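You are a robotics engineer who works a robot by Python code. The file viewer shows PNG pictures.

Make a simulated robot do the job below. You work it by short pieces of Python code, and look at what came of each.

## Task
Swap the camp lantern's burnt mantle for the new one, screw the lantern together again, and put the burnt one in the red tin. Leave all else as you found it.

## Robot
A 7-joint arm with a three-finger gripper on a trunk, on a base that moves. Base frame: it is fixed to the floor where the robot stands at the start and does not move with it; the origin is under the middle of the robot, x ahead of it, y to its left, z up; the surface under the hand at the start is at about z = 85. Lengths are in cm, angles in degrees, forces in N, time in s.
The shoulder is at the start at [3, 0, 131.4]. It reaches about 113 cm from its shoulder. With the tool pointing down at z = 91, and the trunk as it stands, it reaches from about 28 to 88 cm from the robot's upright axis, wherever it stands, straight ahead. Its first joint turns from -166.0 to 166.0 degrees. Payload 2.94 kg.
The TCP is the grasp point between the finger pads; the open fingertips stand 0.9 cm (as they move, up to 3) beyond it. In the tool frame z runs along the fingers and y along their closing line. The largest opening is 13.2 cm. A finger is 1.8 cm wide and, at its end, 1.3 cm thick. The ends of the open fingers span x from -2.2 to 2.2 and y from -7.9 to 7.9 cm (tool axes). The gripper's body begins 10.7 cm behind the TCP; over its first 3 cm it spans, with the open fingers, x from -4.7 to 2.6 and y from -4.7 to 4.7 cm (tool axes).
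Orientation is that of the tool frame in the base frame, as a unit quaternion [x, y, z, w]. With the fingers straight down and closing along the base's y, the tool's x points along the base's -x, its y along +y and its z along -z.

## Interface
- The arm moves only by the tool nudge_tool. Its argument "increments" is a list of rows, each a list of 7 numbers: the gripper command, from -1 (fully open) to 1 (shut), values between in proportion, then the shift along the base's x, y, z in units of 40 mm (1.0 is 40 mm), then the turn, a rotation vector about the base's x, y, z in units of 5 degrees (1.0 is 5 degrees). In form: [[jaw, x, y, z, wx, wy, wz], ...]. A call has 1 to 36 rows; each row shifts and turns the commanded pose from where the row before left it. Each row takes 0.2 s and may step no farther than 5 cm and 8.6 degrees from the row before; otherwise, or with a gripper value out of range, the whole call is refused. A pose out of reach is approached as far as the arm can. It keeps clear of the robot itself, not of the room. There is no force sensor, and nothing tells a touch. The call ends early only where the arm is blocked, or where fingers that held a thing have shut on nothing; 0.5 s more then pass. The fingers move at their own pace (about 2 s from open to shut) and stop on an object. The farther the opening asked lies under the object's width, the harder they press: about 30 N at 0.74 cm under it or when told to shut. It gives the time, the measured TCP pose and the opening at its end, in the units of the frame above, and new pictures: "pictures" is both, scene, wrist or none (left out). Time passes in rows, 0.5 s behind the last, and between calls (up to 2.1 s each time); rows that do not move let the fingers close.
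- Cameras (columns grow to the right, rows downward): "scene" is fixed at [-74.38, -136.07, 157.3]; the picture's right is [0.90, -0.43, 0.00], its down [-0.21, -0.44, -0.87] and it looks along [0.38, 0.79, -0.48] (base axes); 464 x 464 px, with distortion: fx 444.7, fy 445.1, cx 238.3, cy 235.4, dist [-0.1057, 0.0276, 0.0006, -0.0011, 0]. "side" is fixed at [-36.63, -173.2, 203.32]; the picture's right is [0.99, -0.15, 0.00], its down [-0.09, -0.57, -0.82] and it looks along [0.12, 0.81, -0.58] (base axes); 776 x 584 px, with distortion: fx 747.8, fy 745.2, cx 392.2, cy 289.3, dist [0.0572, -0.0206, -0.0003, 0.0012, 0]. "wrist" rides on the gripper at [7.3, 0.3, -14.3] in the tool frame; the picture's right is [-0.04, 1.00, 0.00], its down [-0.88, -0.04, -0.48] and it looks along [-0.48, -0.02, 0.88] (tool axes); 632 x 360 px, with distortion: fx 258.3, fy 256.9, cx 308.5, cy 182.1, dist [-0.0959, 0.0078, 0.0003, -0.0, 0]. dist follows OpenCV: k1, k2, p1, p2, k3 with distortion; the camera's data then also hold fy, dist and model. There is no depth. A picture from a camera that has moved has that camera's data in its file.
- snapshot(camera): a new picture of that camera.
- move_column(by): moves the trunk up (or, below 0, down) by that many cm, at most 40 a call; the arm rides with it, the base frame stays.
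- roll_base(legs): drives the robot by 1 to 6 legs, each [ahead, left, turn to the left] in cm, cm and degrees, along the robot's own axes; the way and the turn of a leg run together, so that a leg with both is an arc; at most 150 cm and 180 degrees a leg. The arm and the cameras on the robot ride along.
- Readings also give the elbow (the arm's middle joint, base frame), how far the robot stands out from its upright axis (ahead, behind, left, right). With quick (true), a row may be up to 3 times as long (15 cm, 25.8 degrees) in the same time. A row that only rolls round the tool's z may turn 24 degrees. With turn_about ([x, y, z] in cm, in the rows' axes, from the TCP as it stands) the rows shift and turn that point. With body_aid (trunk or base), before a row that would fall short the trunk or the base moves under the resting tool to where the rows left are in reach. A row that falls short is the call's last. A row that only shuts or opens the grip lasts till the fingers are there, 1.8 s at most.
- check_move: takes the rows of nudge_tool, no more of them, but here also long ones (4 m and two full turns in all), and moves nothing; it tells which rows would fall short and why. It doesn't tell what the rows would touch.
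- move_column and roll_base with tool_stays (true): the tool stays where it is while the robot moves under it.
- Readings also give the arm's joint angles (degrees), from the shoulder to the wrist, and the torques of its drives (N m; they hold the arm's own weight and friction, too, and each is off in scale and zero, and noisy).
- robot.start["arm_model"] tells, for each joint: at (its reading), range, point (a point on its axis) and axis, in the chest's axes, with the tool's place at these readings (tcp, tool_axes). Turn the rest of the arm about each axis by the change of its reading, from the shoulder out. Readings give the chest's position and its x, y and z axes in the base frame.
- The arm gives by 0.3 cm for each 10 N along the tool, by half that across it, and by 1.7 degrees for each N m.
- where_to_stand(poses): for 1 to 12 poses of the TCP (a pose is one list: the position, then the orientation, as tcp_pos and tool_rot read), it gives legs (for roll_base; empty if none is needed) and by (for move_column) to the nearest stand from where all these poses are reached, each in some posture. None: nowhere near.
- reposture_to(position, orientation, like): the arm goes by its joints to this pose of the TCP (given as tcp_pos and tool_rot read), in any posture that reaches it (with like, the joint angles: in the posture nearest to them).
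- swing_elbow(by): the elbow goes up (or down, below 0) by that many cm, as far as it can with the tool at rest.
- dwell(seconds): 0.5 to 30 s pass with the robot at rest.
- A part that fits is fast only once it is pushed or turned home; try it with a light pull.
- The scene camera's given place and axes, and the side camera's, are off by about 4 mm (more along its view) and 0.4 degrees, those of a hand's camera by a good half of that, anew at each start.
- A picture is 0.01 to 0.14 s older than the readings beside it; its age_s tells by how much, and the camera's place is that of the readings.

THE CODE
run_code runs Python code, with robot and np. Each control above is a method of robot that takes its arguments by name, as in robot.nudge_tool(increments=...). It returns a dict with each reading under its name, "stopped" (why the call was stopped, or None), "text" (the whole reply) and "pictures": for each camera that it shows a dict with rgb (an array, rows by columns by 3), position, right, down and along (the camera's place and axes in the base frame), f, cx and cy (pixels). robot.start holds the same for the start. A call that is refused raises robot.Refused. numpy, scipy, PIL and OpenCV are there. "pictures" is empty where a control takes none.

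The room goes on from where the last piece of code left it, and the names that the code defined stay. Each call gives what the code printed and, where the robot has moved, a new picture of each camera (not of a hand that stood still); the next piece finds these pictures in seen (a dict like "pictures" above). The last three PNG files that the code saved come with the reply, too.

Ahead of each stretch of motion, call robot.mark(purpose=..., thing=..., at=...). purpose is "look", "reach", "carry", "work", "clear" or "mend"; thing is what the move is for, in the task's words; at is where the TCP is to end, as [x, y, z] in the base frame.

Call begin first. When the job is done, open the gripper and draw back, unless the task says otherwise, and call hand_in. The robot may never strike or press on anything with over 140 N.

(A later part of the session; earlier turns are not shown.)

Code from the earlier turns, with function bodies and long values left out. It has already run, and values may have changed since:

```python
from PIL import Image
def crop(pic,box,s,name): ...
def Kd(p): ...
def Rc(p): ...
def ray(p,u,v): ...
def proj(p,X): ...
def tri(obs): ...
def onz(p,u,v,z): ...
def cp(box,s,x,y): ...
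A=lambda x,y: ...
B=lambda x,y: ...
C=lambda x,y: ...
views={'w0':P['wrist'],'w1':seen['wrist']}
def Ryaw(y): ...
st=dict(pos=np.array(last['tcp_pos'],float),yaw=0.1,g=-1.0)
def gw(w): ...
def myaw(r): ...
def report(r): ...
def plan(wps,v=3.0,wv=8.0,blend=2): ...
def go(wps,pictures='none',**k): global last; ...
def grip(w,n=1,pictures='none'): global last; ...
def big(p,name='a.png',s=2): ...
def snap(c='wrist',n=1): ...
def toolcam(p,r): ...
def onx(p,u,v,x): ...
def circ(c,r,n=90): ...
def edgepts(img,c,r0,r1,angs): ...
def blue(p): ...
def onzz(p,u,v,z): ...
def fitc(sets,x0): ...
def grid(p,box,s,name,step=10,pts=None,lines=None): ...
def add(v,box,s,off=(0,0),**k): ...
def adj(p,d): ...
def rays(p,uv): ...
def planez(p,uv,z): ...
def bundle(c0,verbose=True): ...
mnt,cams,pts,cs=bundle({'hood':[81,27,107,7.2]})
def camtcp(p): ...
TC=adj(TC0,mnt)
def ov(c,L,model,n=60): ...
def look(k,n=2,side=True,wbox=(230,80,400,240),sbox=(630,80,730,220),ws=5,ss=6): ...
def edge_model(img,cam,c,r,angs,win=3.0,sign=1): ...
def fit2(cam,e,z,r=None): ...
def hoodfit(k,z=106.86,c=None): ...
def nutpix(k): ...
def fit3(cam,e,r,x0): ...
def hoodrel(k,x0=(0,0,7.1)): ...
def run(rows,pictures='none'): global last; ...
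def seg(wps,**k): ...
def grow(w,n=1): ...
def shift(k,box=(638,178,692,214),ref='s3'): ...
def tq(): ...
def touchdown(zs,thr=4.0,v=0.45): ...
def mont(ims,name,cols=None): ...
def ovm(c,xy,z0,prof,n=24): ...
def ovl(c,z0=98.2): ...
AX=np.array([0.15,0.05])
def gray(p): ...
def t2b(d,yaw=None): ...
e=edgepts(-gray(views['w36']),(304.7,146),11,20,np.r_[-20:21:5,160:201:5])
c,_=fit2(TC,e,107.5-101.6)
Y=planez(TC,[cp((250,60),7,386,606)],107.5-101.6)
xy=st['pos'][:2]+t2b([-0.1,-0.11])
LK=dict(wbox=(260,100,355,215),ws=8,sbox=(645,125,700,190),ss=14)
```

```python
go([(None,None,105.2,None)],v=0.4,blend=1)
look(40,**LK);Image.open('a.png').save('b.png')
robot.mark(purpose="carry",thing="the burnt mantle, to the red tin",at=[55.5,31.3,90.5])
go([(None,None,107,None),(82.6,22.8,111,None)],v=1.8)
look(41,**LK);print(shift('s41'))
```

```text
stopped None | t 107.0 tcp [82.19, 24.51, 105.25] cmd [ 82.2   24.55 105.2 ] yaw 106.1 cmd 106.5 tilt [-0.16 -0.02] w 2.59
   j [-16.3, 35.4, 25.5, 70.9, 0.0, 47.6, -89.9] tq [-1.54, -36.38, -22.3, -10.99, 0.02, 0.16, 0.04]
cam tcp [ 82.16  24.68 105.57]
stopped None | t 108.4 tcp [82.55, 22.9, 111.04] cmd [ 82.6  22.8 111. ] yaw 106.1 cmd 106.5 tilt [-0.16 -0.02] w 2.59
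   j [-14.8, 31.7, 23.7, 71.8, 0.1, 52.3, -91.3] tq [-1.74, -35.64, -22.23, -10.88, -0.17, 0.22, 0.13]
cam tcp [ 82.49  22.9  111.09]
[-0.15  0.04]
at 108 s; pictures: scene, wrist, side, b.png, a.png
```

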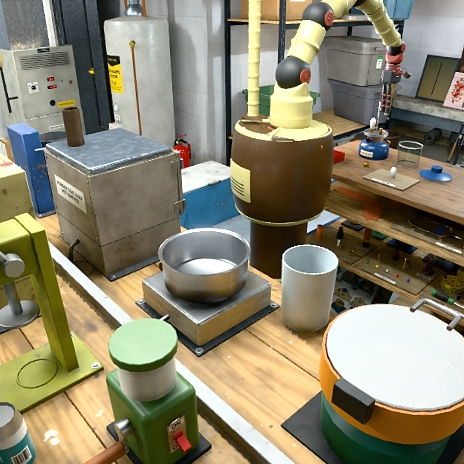

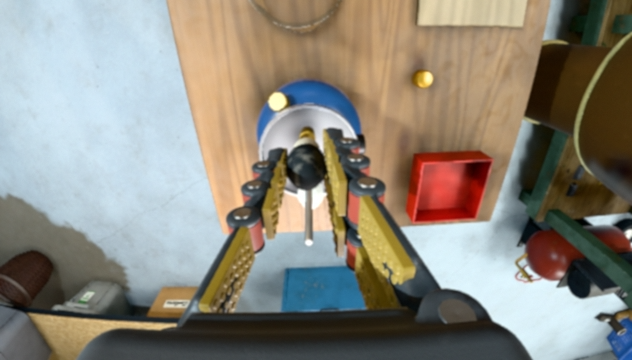

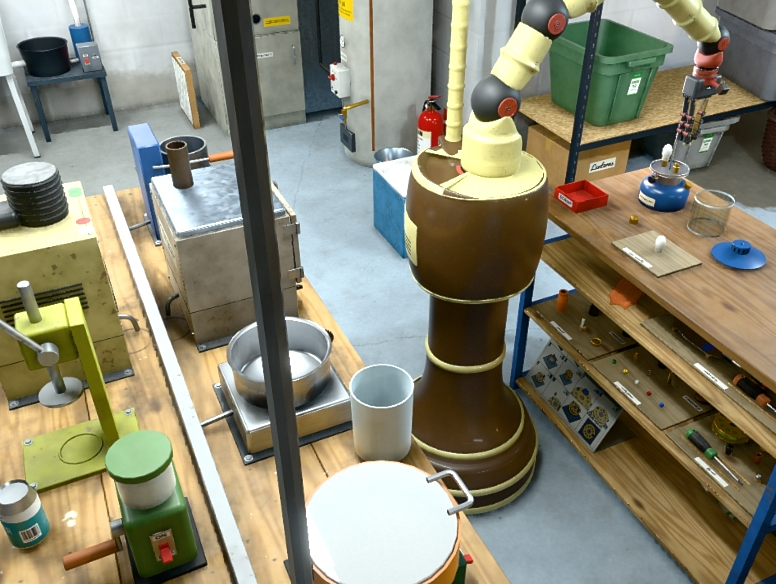

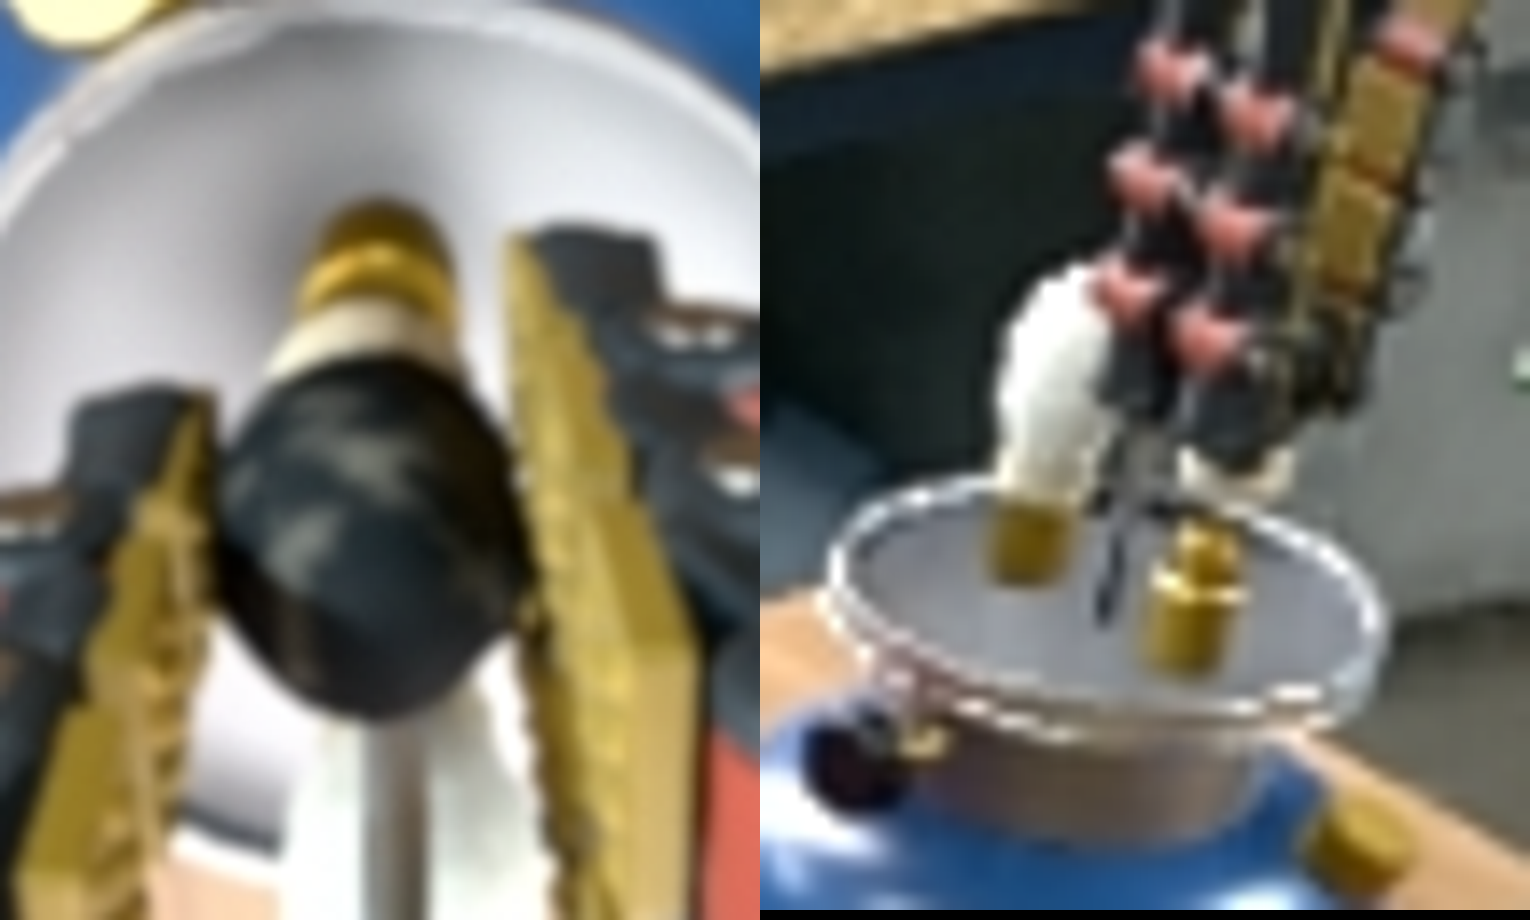

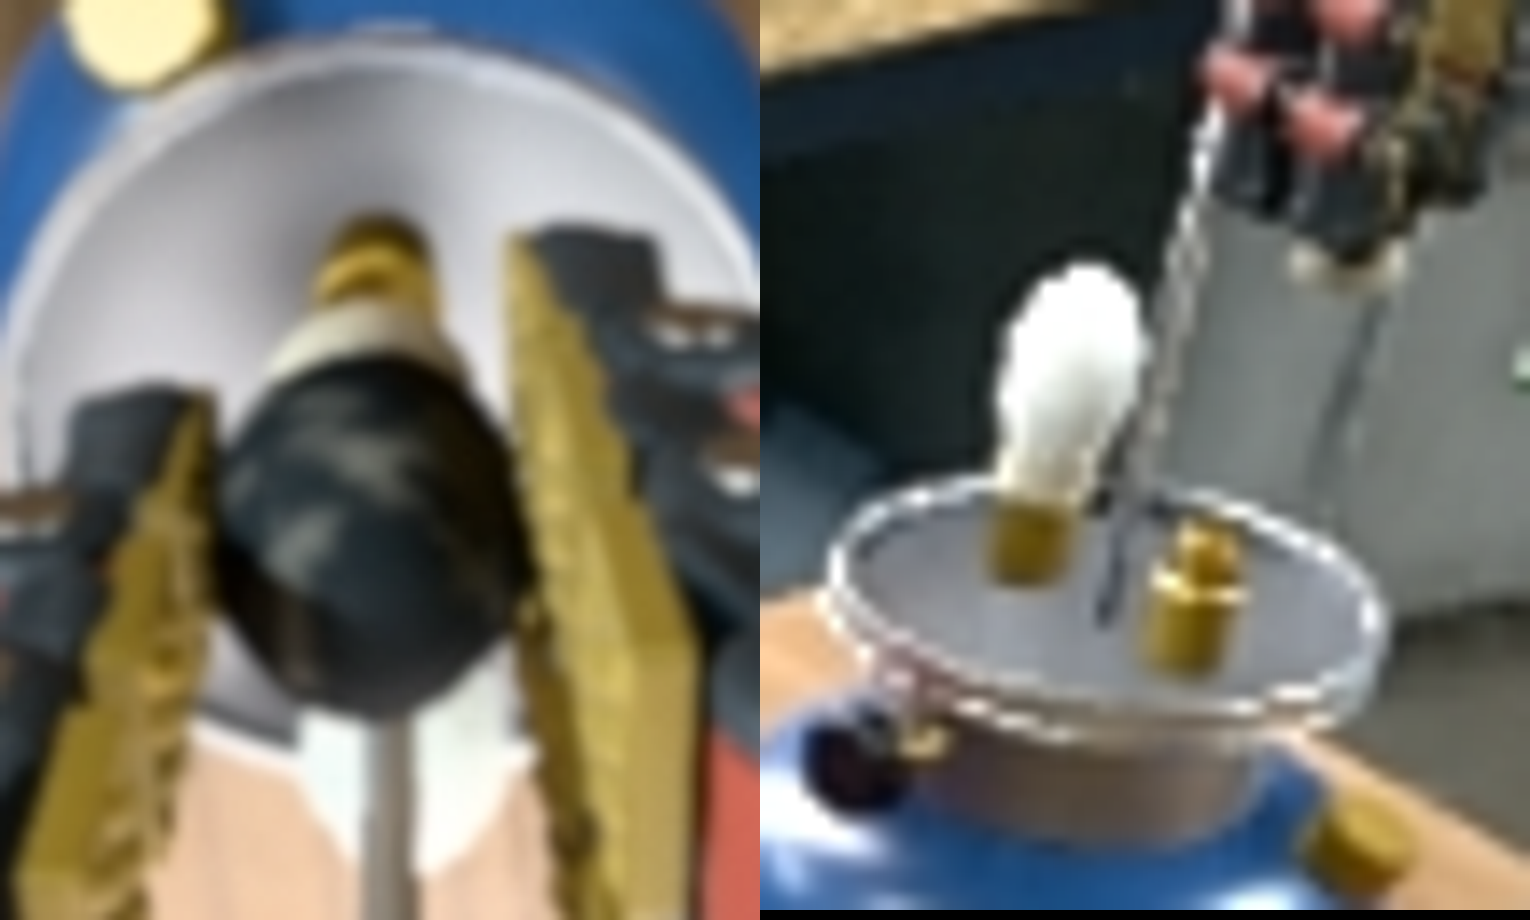

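```python
go([(75,21.5,111,None),(57,30.5,103,None),(55.5,31.3,97,None),(55.5,31.3,91.0,None,None,1.6)],v=3.4)
LT=dict(wbox=(200,50,420,250),ws=4,sbox=(545,140,625,220),ss=10)
look(42,**LT)
print(touchdown([90.25,89.95,89.7],thr=2.5))
look(43,**LT)
```

```text
stopped None | t 112.0 tcp [55.49, 31.3, 91.09] cmd [55.5 31.3 91. ] yaw 106.1 cmd 106.5 tilt [-0.  0.] w 2.59
   j [-33.5, 24.5, 42.9, 96.9, -0.1, 15.3, -72.5] tq [-1.13, -27.8, -16.67, -5.39, -0.04, 0.13, 0.13]
cam tcp [55.59 31.3  91.06]
stopped None | t 112.9 tcp [55.36, 31.31, 90.37] cmd [55.5  31.3  90.25] yaw 106.1 cmd 106.5 tilt [-0.  0.] w 2.59
   j [-33.5, 25.3, 43.2, 96.3, -0.1, 14.7, -72.5] tq [-1.54, -27.43, -16.9, -4.87, 0.07, 0.22, 0.11]
   dtq 0.7
stopped None | t 113.4 tcp [55.45, 31.41, 89.98] cmd [55.5  31.3  89.95] yaw 106.1 cmd 106.5 tilt [-0.16 -0.02] w 2.59
   j [-33.6, 25.7, 43.3, 96.1, -0.1, 14.5, -72.4] tq [-1.94, -27.93, -16.38, -3.94, -0.03, 0.03, 0.07]
   dtq 1.6
stopped None | t 113.9 tcp [55.56, 31.38, 89.83] cmd [55.5 31.3 89.7] yaw 106.1 cmd 106.5 tilt [-0.16 -0.02] w 2.59
   j [-33.6, 25.9, 43.4, 96.0, -0.1, 14.3, -72.4] tq [-1.88, -28.16, -16.92, -4.48, -0.14, 0.08, 0.11]
   dtq 0.3
False
cam tcp [55.35 31.43 89.87]
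at 114 s; pictures: scene, wrist, side, a.png
```

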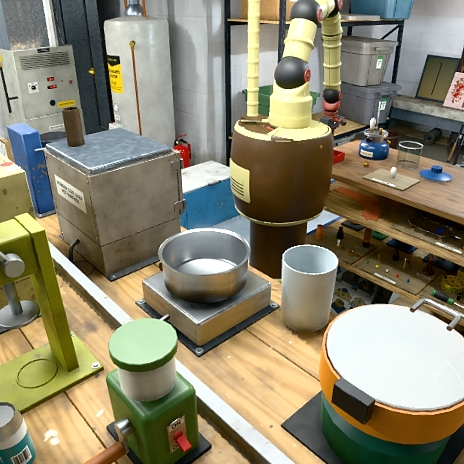

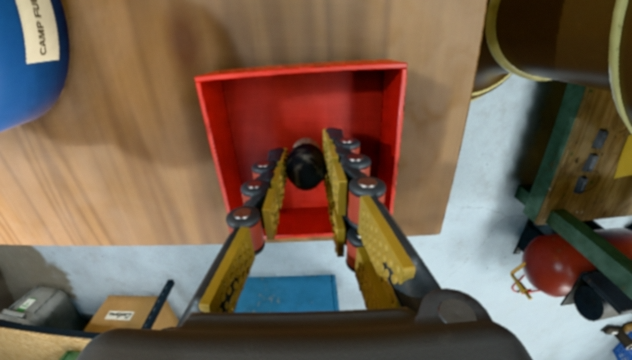

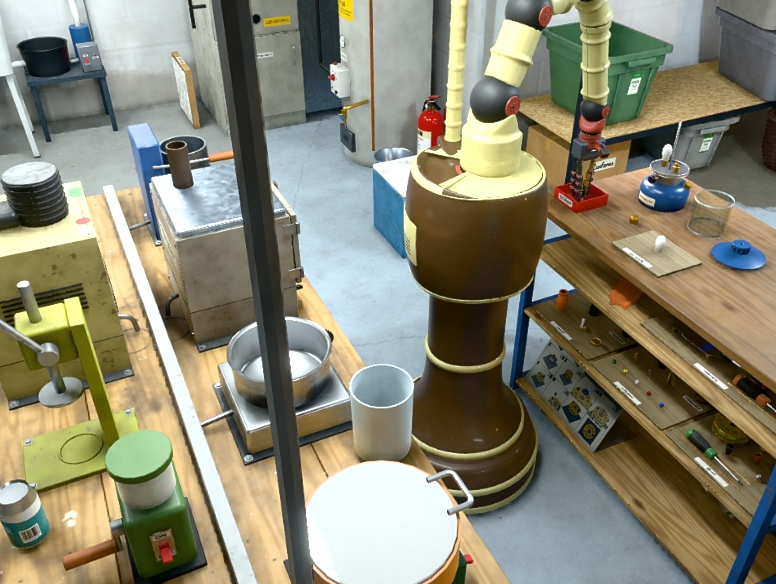

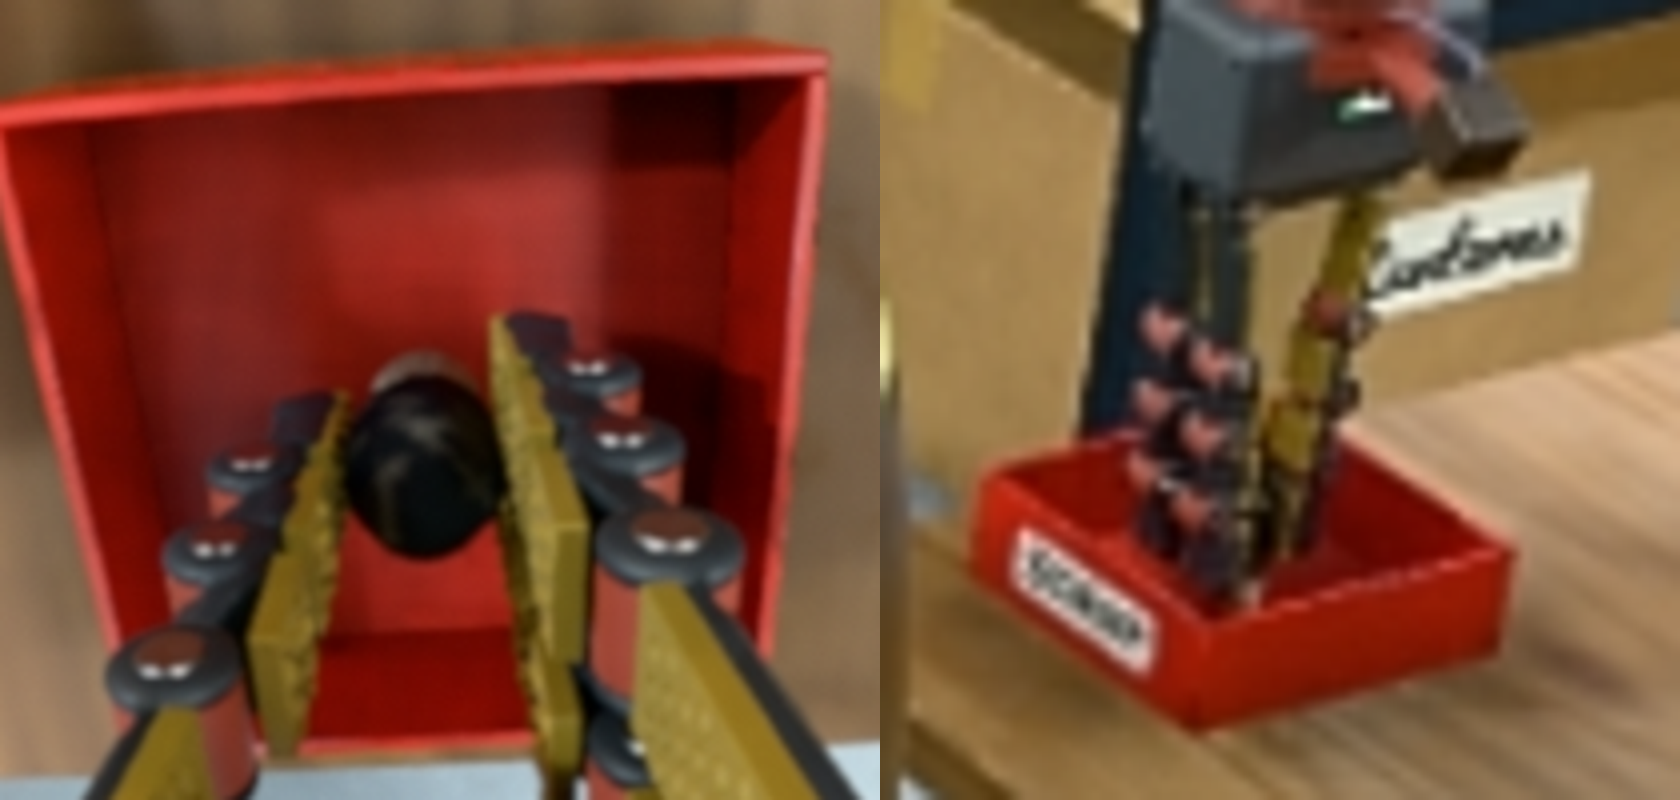

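```python
def gam(p,g=0.6): return dict(p,rgb=(255*(p['rgb']/255.)**g).astype(np.uint8))
mont([grid(gam(views[k]),(275,120,340,200),9,None,pts=[(306,138),(306,189.5)]) for k in('w41','w42','w43')],'a.png')
def vprof(k,u=306,v0=130,v1=195,ch=1): return views[k]['rgb'][v0:v1,u-2:u+3,ch].mean(1).round().astype(int)
for k in('w42','w43'):print(k,vprof(k,v0=133,v1=150),vprof(k,v0=184,v1=196,ch=0))
```

```text
w42 [35 35 34 40 55 73 85 91 92 84 58 27  7  7 10 15 22] [  8   8   9  13  29  63 113 153 169 172 173 171]
w43 [23 22 22 25 35 47 56 60 62 55 37 15  4  4  6 10 15] [  6   6   7  12  27  60 105 139 154 156 154 153]
at 114 s; pictures: a.png
```

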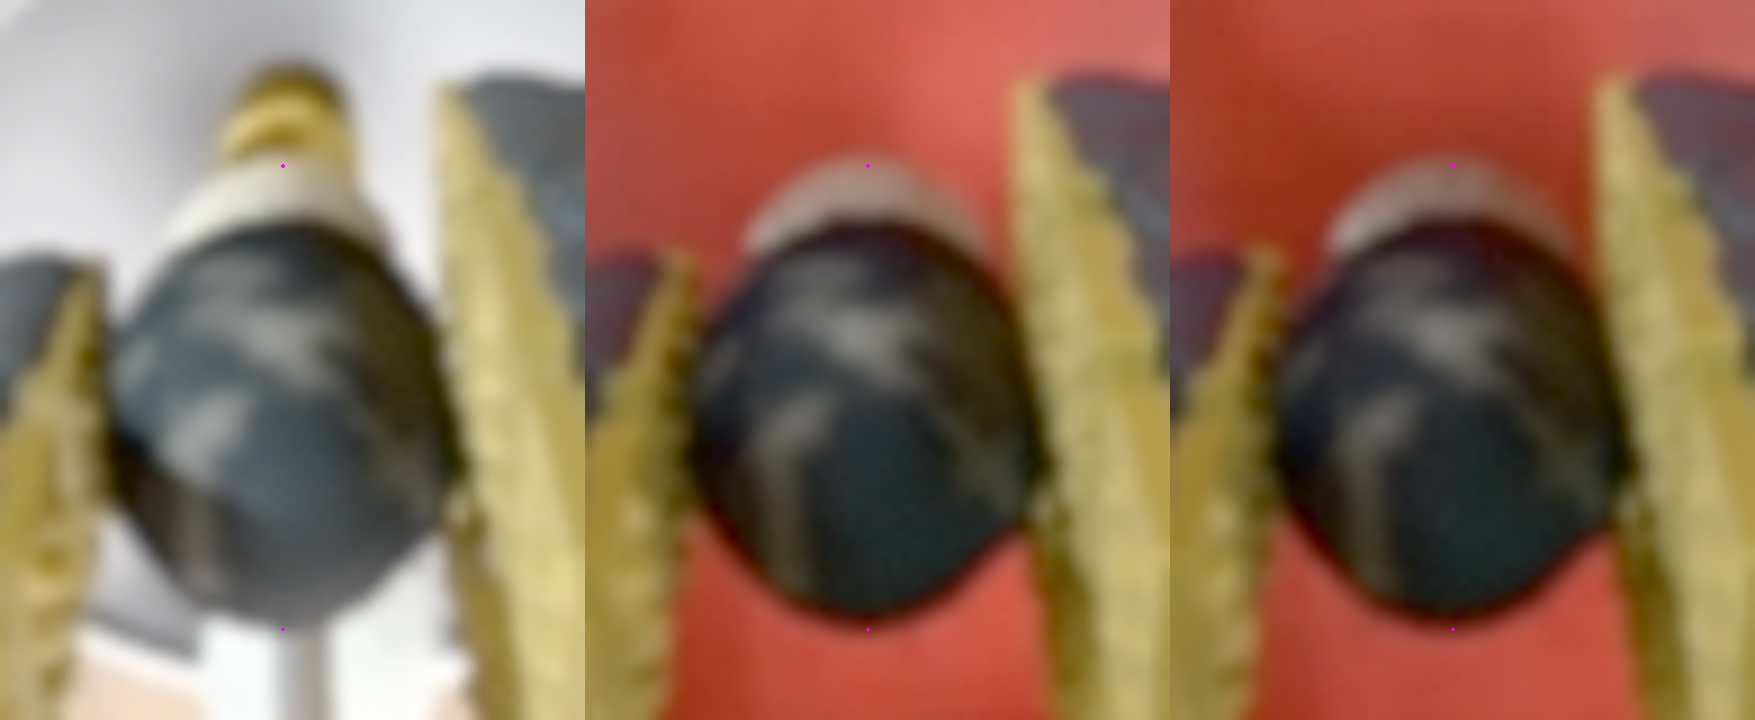

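```python
print(touchdown([89.35,89.1],thr=2.5))
look(44,**LT)
for k in('w43','w44'):print(k,vprof(k,v0=133,v1=150),vprof(k,v0=184,v1=196,ch=0))
```

```text
stopped None | t 114.2 tcp [55.56, 31.38, 89.82] cmd [55.5  31.3  89.35] yaw 106.1 cmd 106.5 tilt [-0.16 -0.02] w 2.59
   j [-33.6, 26.0, 43.4, 95.8, 0.1, 14.3, -72.6] tq [-0.28, -22.84, -14.39, -3.88, -0.07, -0.14, 0.08]
   dtq 8.4
True
cam tcp [55.35 31.43 89.87]
w43 [23 22 22 25 35 47 56 60 62 55 37 15  4  4  6 10 15] [  6   6   7  12  27  60 105 139 154 156 154 153]
w44 [24 24 25 29 40 51 61 65 66 59 40 16  4  4  7 11 16] [  6   7   8  11  23  53 102 143 161 162 160 159]
at 114 s; pictures: scene, wrist, side, a.png
```

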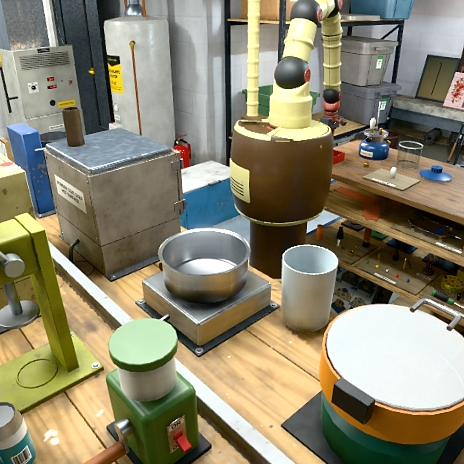

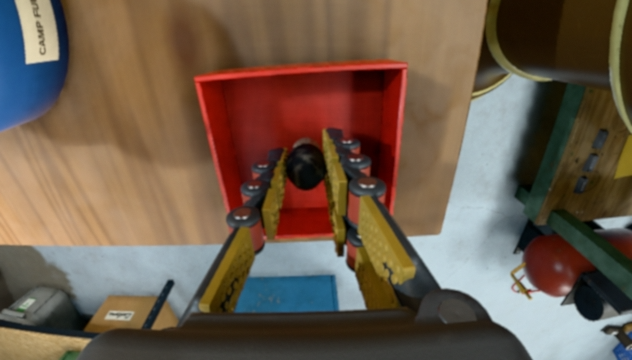

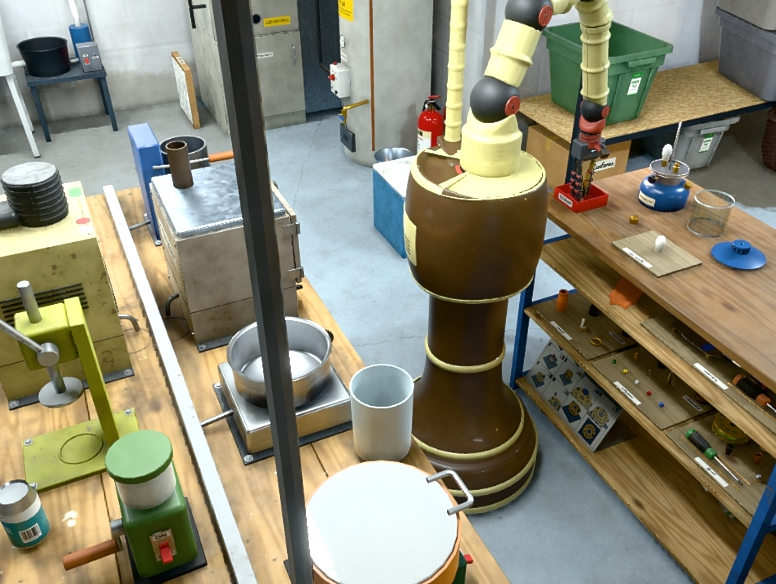

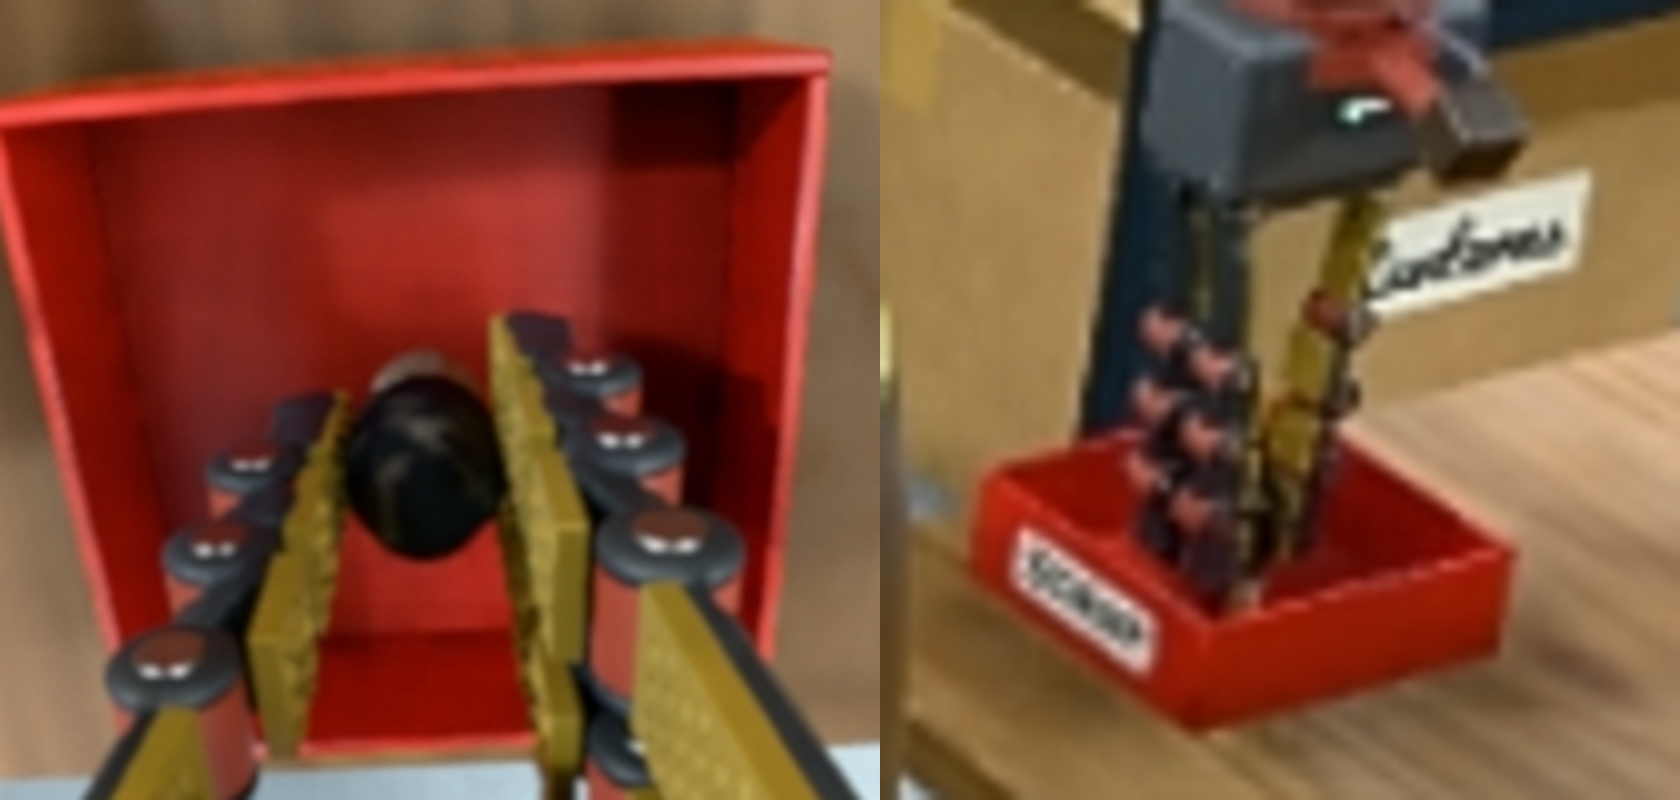

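```python
robot.mark(purpose="clear",thing="the burnt mantle",at=[55.5,31.3,97])
run(seg([(None,None,89.7,None)],blend=1)+grow(4.6)+seg([(None,None,97,None,4.8)],v=2.4))
look(45,**LT);Image.open('a.png').save('b.png')
robot.mark(purpose="reach",thing="the new mantle",at=[66.6,-2.44,90.1])
go([(58,24,100,None),(66.6,-2.5,99,None),(66.6,-2.5,94.6,None,None,1.6)],v=3.8)
look(46,wbox=(260,100,355,215),ws=8,sbox=(635,200,690,265),ss=14)
```

```text
stopped None | t 117.0 tcp [55.39, 31.52, 97.09] cmd [55.5 31.3 97. ] yaw 106.1 cmd 106.5 tilt [-0.  0.] w 4.6
   j [-33.6, 17.8, 40.4, 100.7, 0.0, 20.6, -72.5] tq [-1.28, -25.8, -16.97, -6.32, 0.1, 0.28, 0.29]
cam tcp [55.42 31.48 97.17]
stopped None | t 120.7 tcp [66.45, -2.65, 94.61] cmd [66.6 -2.5 94.6] yaw 106.1 cmd 106.5 tilt [-0.  0.] w 4.6
   j [8.8, 23.7, 39.7, 94.1, 0.4, 22.1, -115.3] tq [-2.0, -28.67, -17.36, -6.21, 0.07, 0.02, 0.26]
cam tcp [66.61 -2.42 94.84]
at 121 s; pictures: scene, wrist, side, b.png, a.png
```

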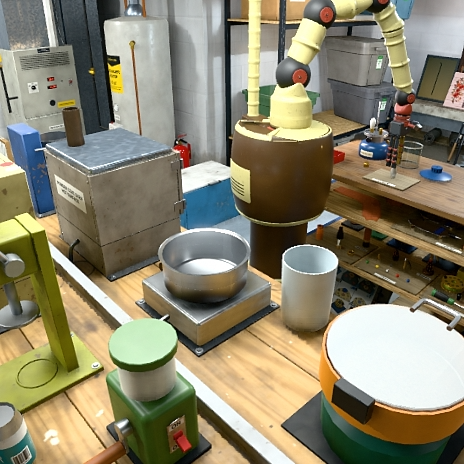

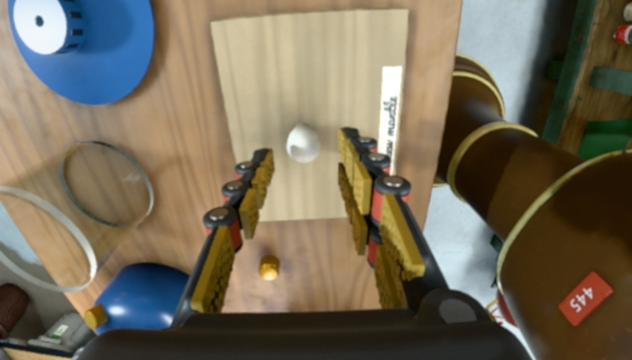

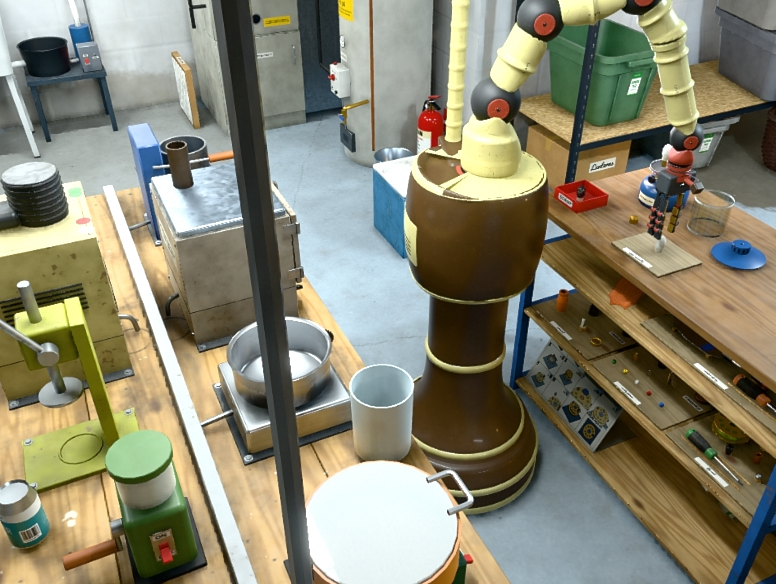

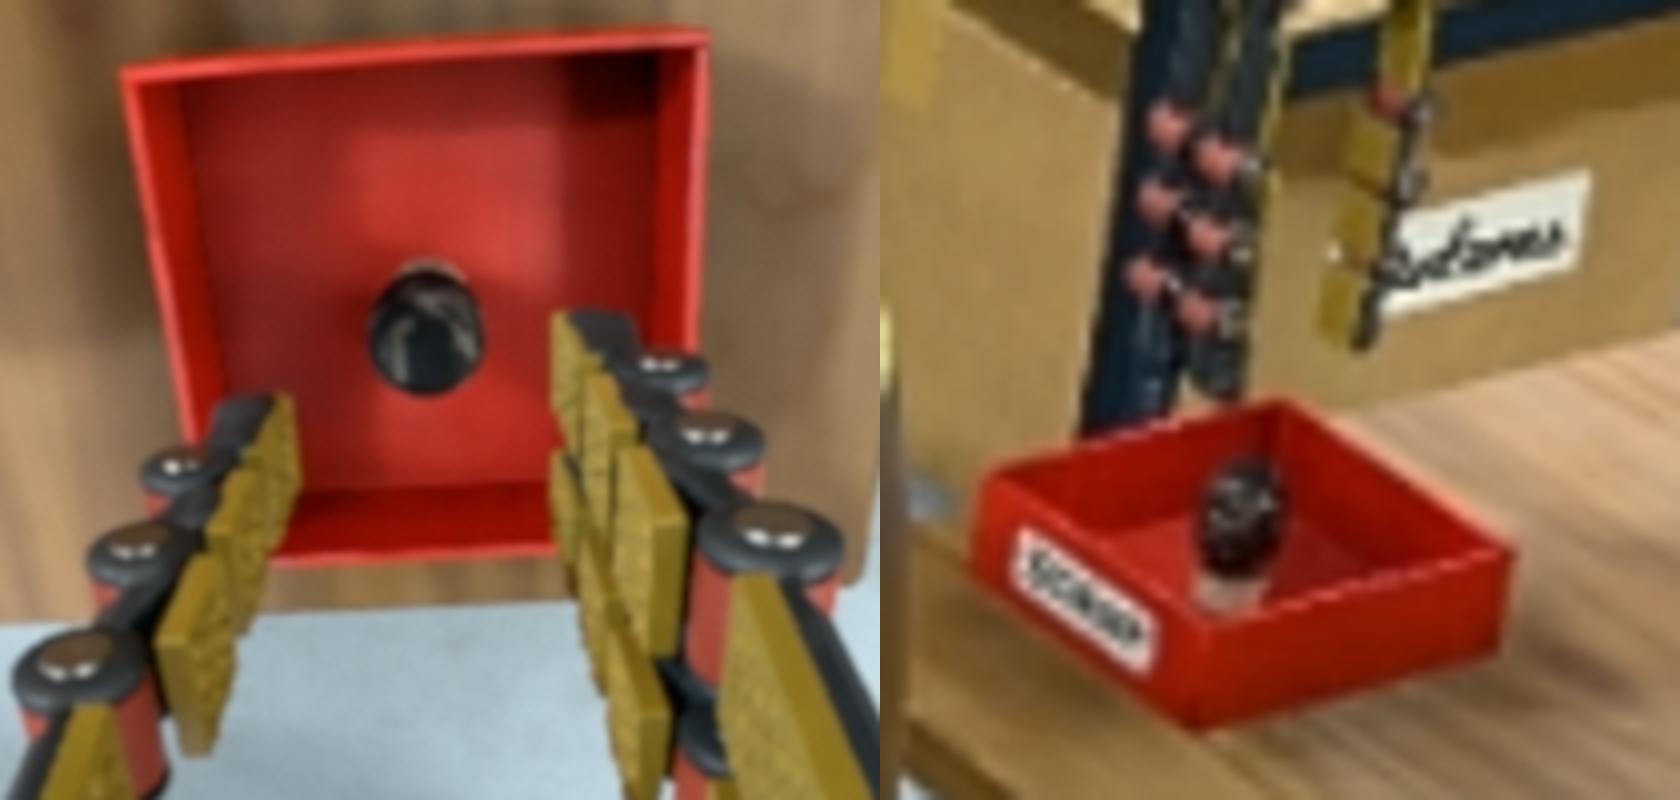

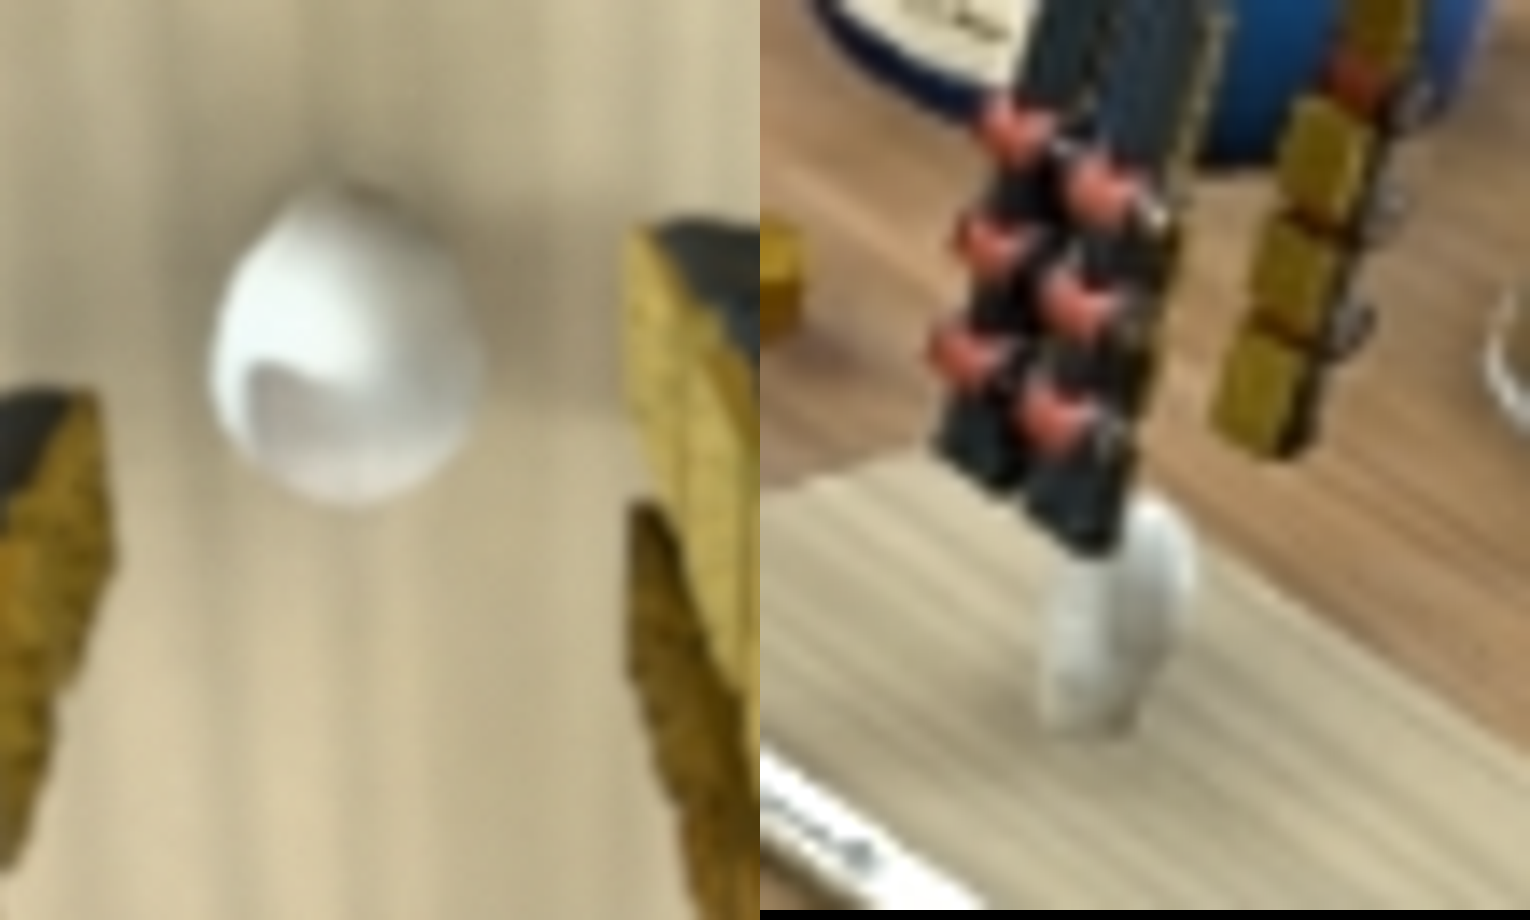

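```python
Y=planez(TC,[cp((260,100),8,347,365)],5.9)[0];print(Y)
xy=st['pos'][:2]+t2b(Y[:2]-AX)
go([(xy[0],xy[1],93,None,4.2),(None,None,90.0,None,3.6)],v=1.3)
LN=dict(wbox=(260,100,355,215),ws=8,sbox=(635,200,690,265),ss=14)
look(47,**LN)
```

```text
[ 0.16393608 -0.22418744  5.9       ]
stopped None | t 122.2 tcp [66.83, -2.37, 90.16] cmd [66.87 -2.44 90.  ] yaw 106.3 cmd 106.5 tilt [0.14 0.18] w 3.58
   j [8.6, 29.1, 41.1, 90.6, -0.3, 18.9, -114.4] tq [-1.45, -31.04, -17.7, -4.68, -0.08, 0.18, 0.16]
cam tcp [66.81 -2.39 90.15]
at 122 s; pictures: scene, wrist, side, a.png
```

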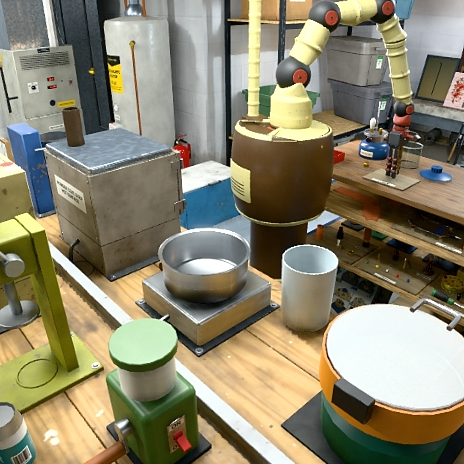

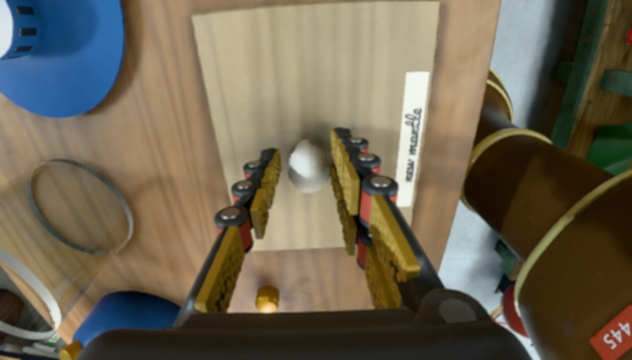

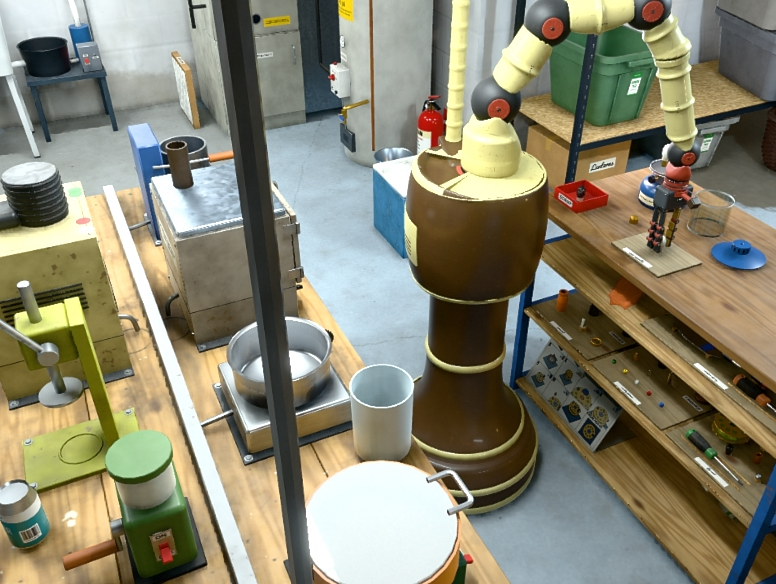

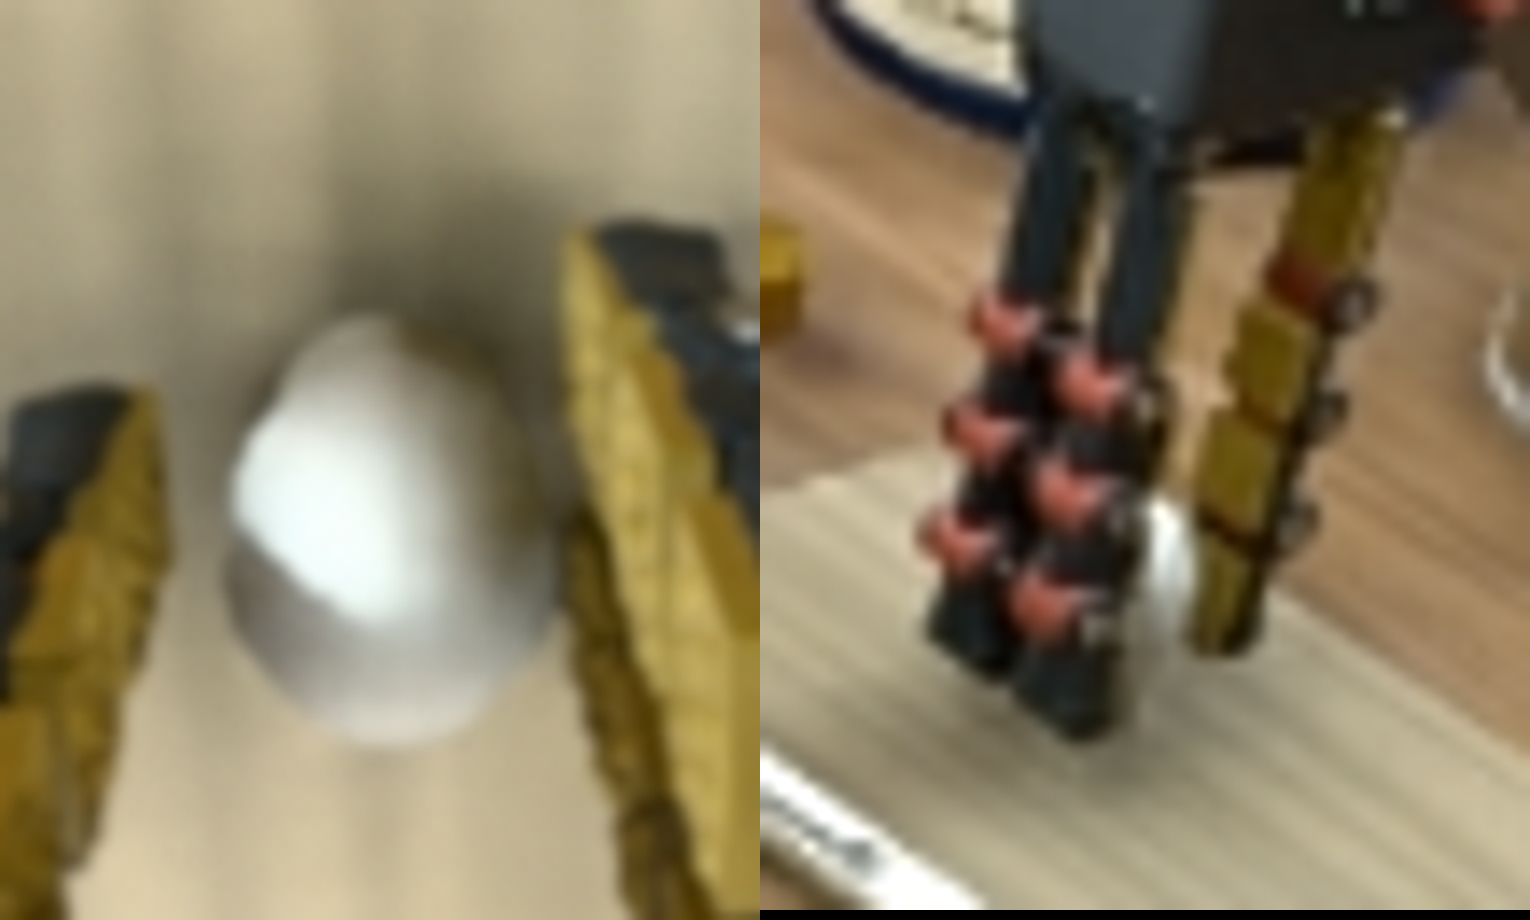

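```python
xy=st['pos'][:2]+t2b([-0.08,0.14])
run(seg([(xy[0],xy[1],89.95,None)],blend=1)+grow(2.58,2))
look(48,**LN)
```

```text
stopped None | t 123.2 tcp [66.7, -2.37, 89.84] cmd [66.71 -2.4  89.95] yaw 106.3 cmd 106.5 tilt [0.05 0.25] w 2.62
   j [8.5, 29.0, 41.2, 90.8, -0.4, 18.8, -114.3] tq [-1.11, -29.95, -17.33, -5.21, 0.05, 0.15, 0.21]
cam tcp [66.83 -2.34 90.11]
at 123 s; pictures: scene, wrist, side, a.png
```

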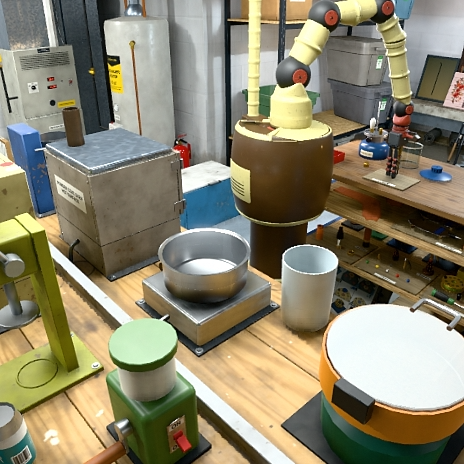

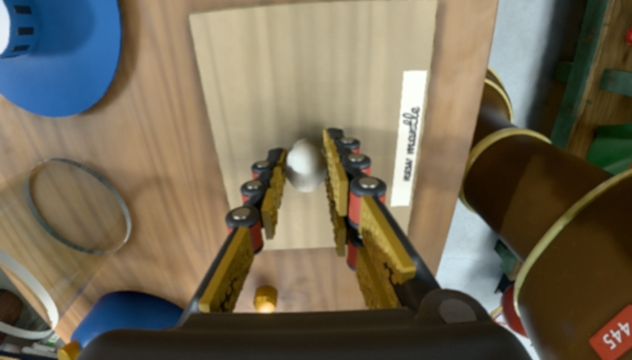

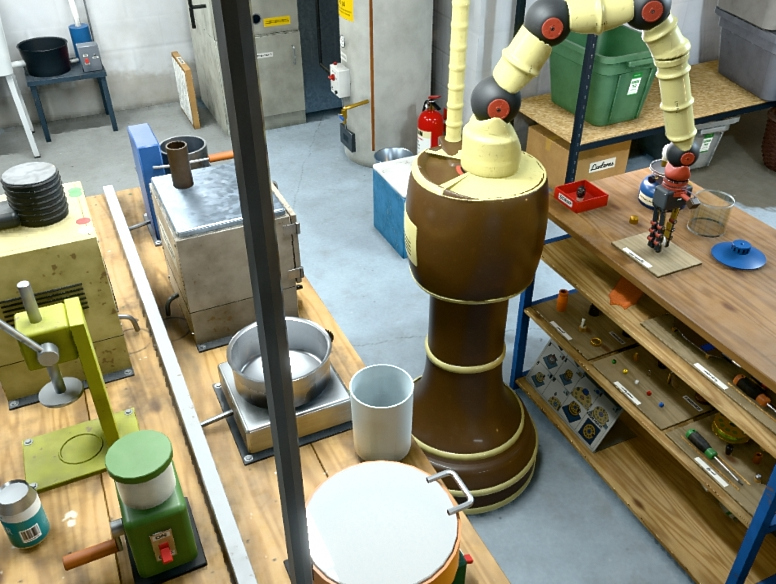

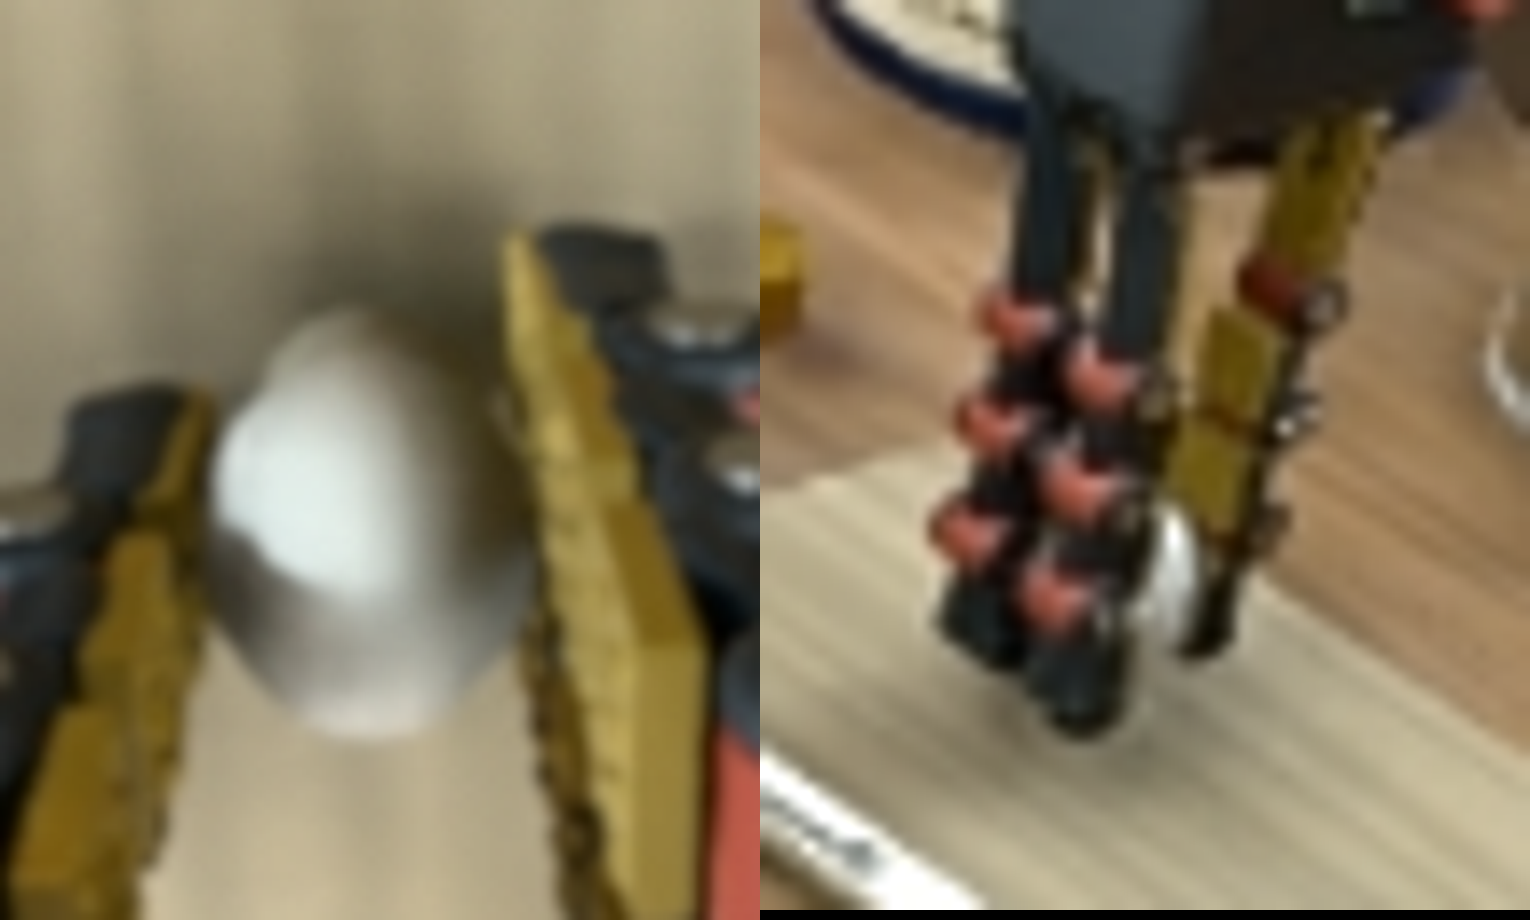

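```python
run(grow(2.9)+grow(2.42,2))
look(49,**LN);Image.open('a.png').save('b.png')
robot.mark(purpose="carry",thing="the new mantle, to the burner",at=[82.2,24.55,103.0])
go([(None,None,94,None)],v=1.5)
look(50,**LN)
```

```text
stopped None | t 124.3 tcp [66.69, -2.33, 89.86] cmd [66.71 -2.4  89.95] yaw 106.4 cmd 106.5 tilt [0.3  0.21] w 2.62
   j [8.5, 29.1, 41.2, 90.7, -0.6, 18.9, -114.1] tq [-1.82, -30.28, -17.37, -5.55, 0.0, 0.25, 0.16]
cam tcp [66.71 -2.45 90.11]
stopped None | t 125.6 tcp [66.76, -2.42, 94.16] cmd [66.71 -2.4  94.  ] yaw 106.4 cmd 106.5 tilt [0.21 0.28] w 2.62
   j [8.4, 25.3, 38.7, 93.9, -0.5, 21.9, -114.1] tq [-1.64, -29.6, -17.43, -5.76, -0.16, 0.14, 0.14]
cam tcp [66.75 -2.26 94.17]
at 126 s; pictures: scene, wrist, side, b.png, a.png
```

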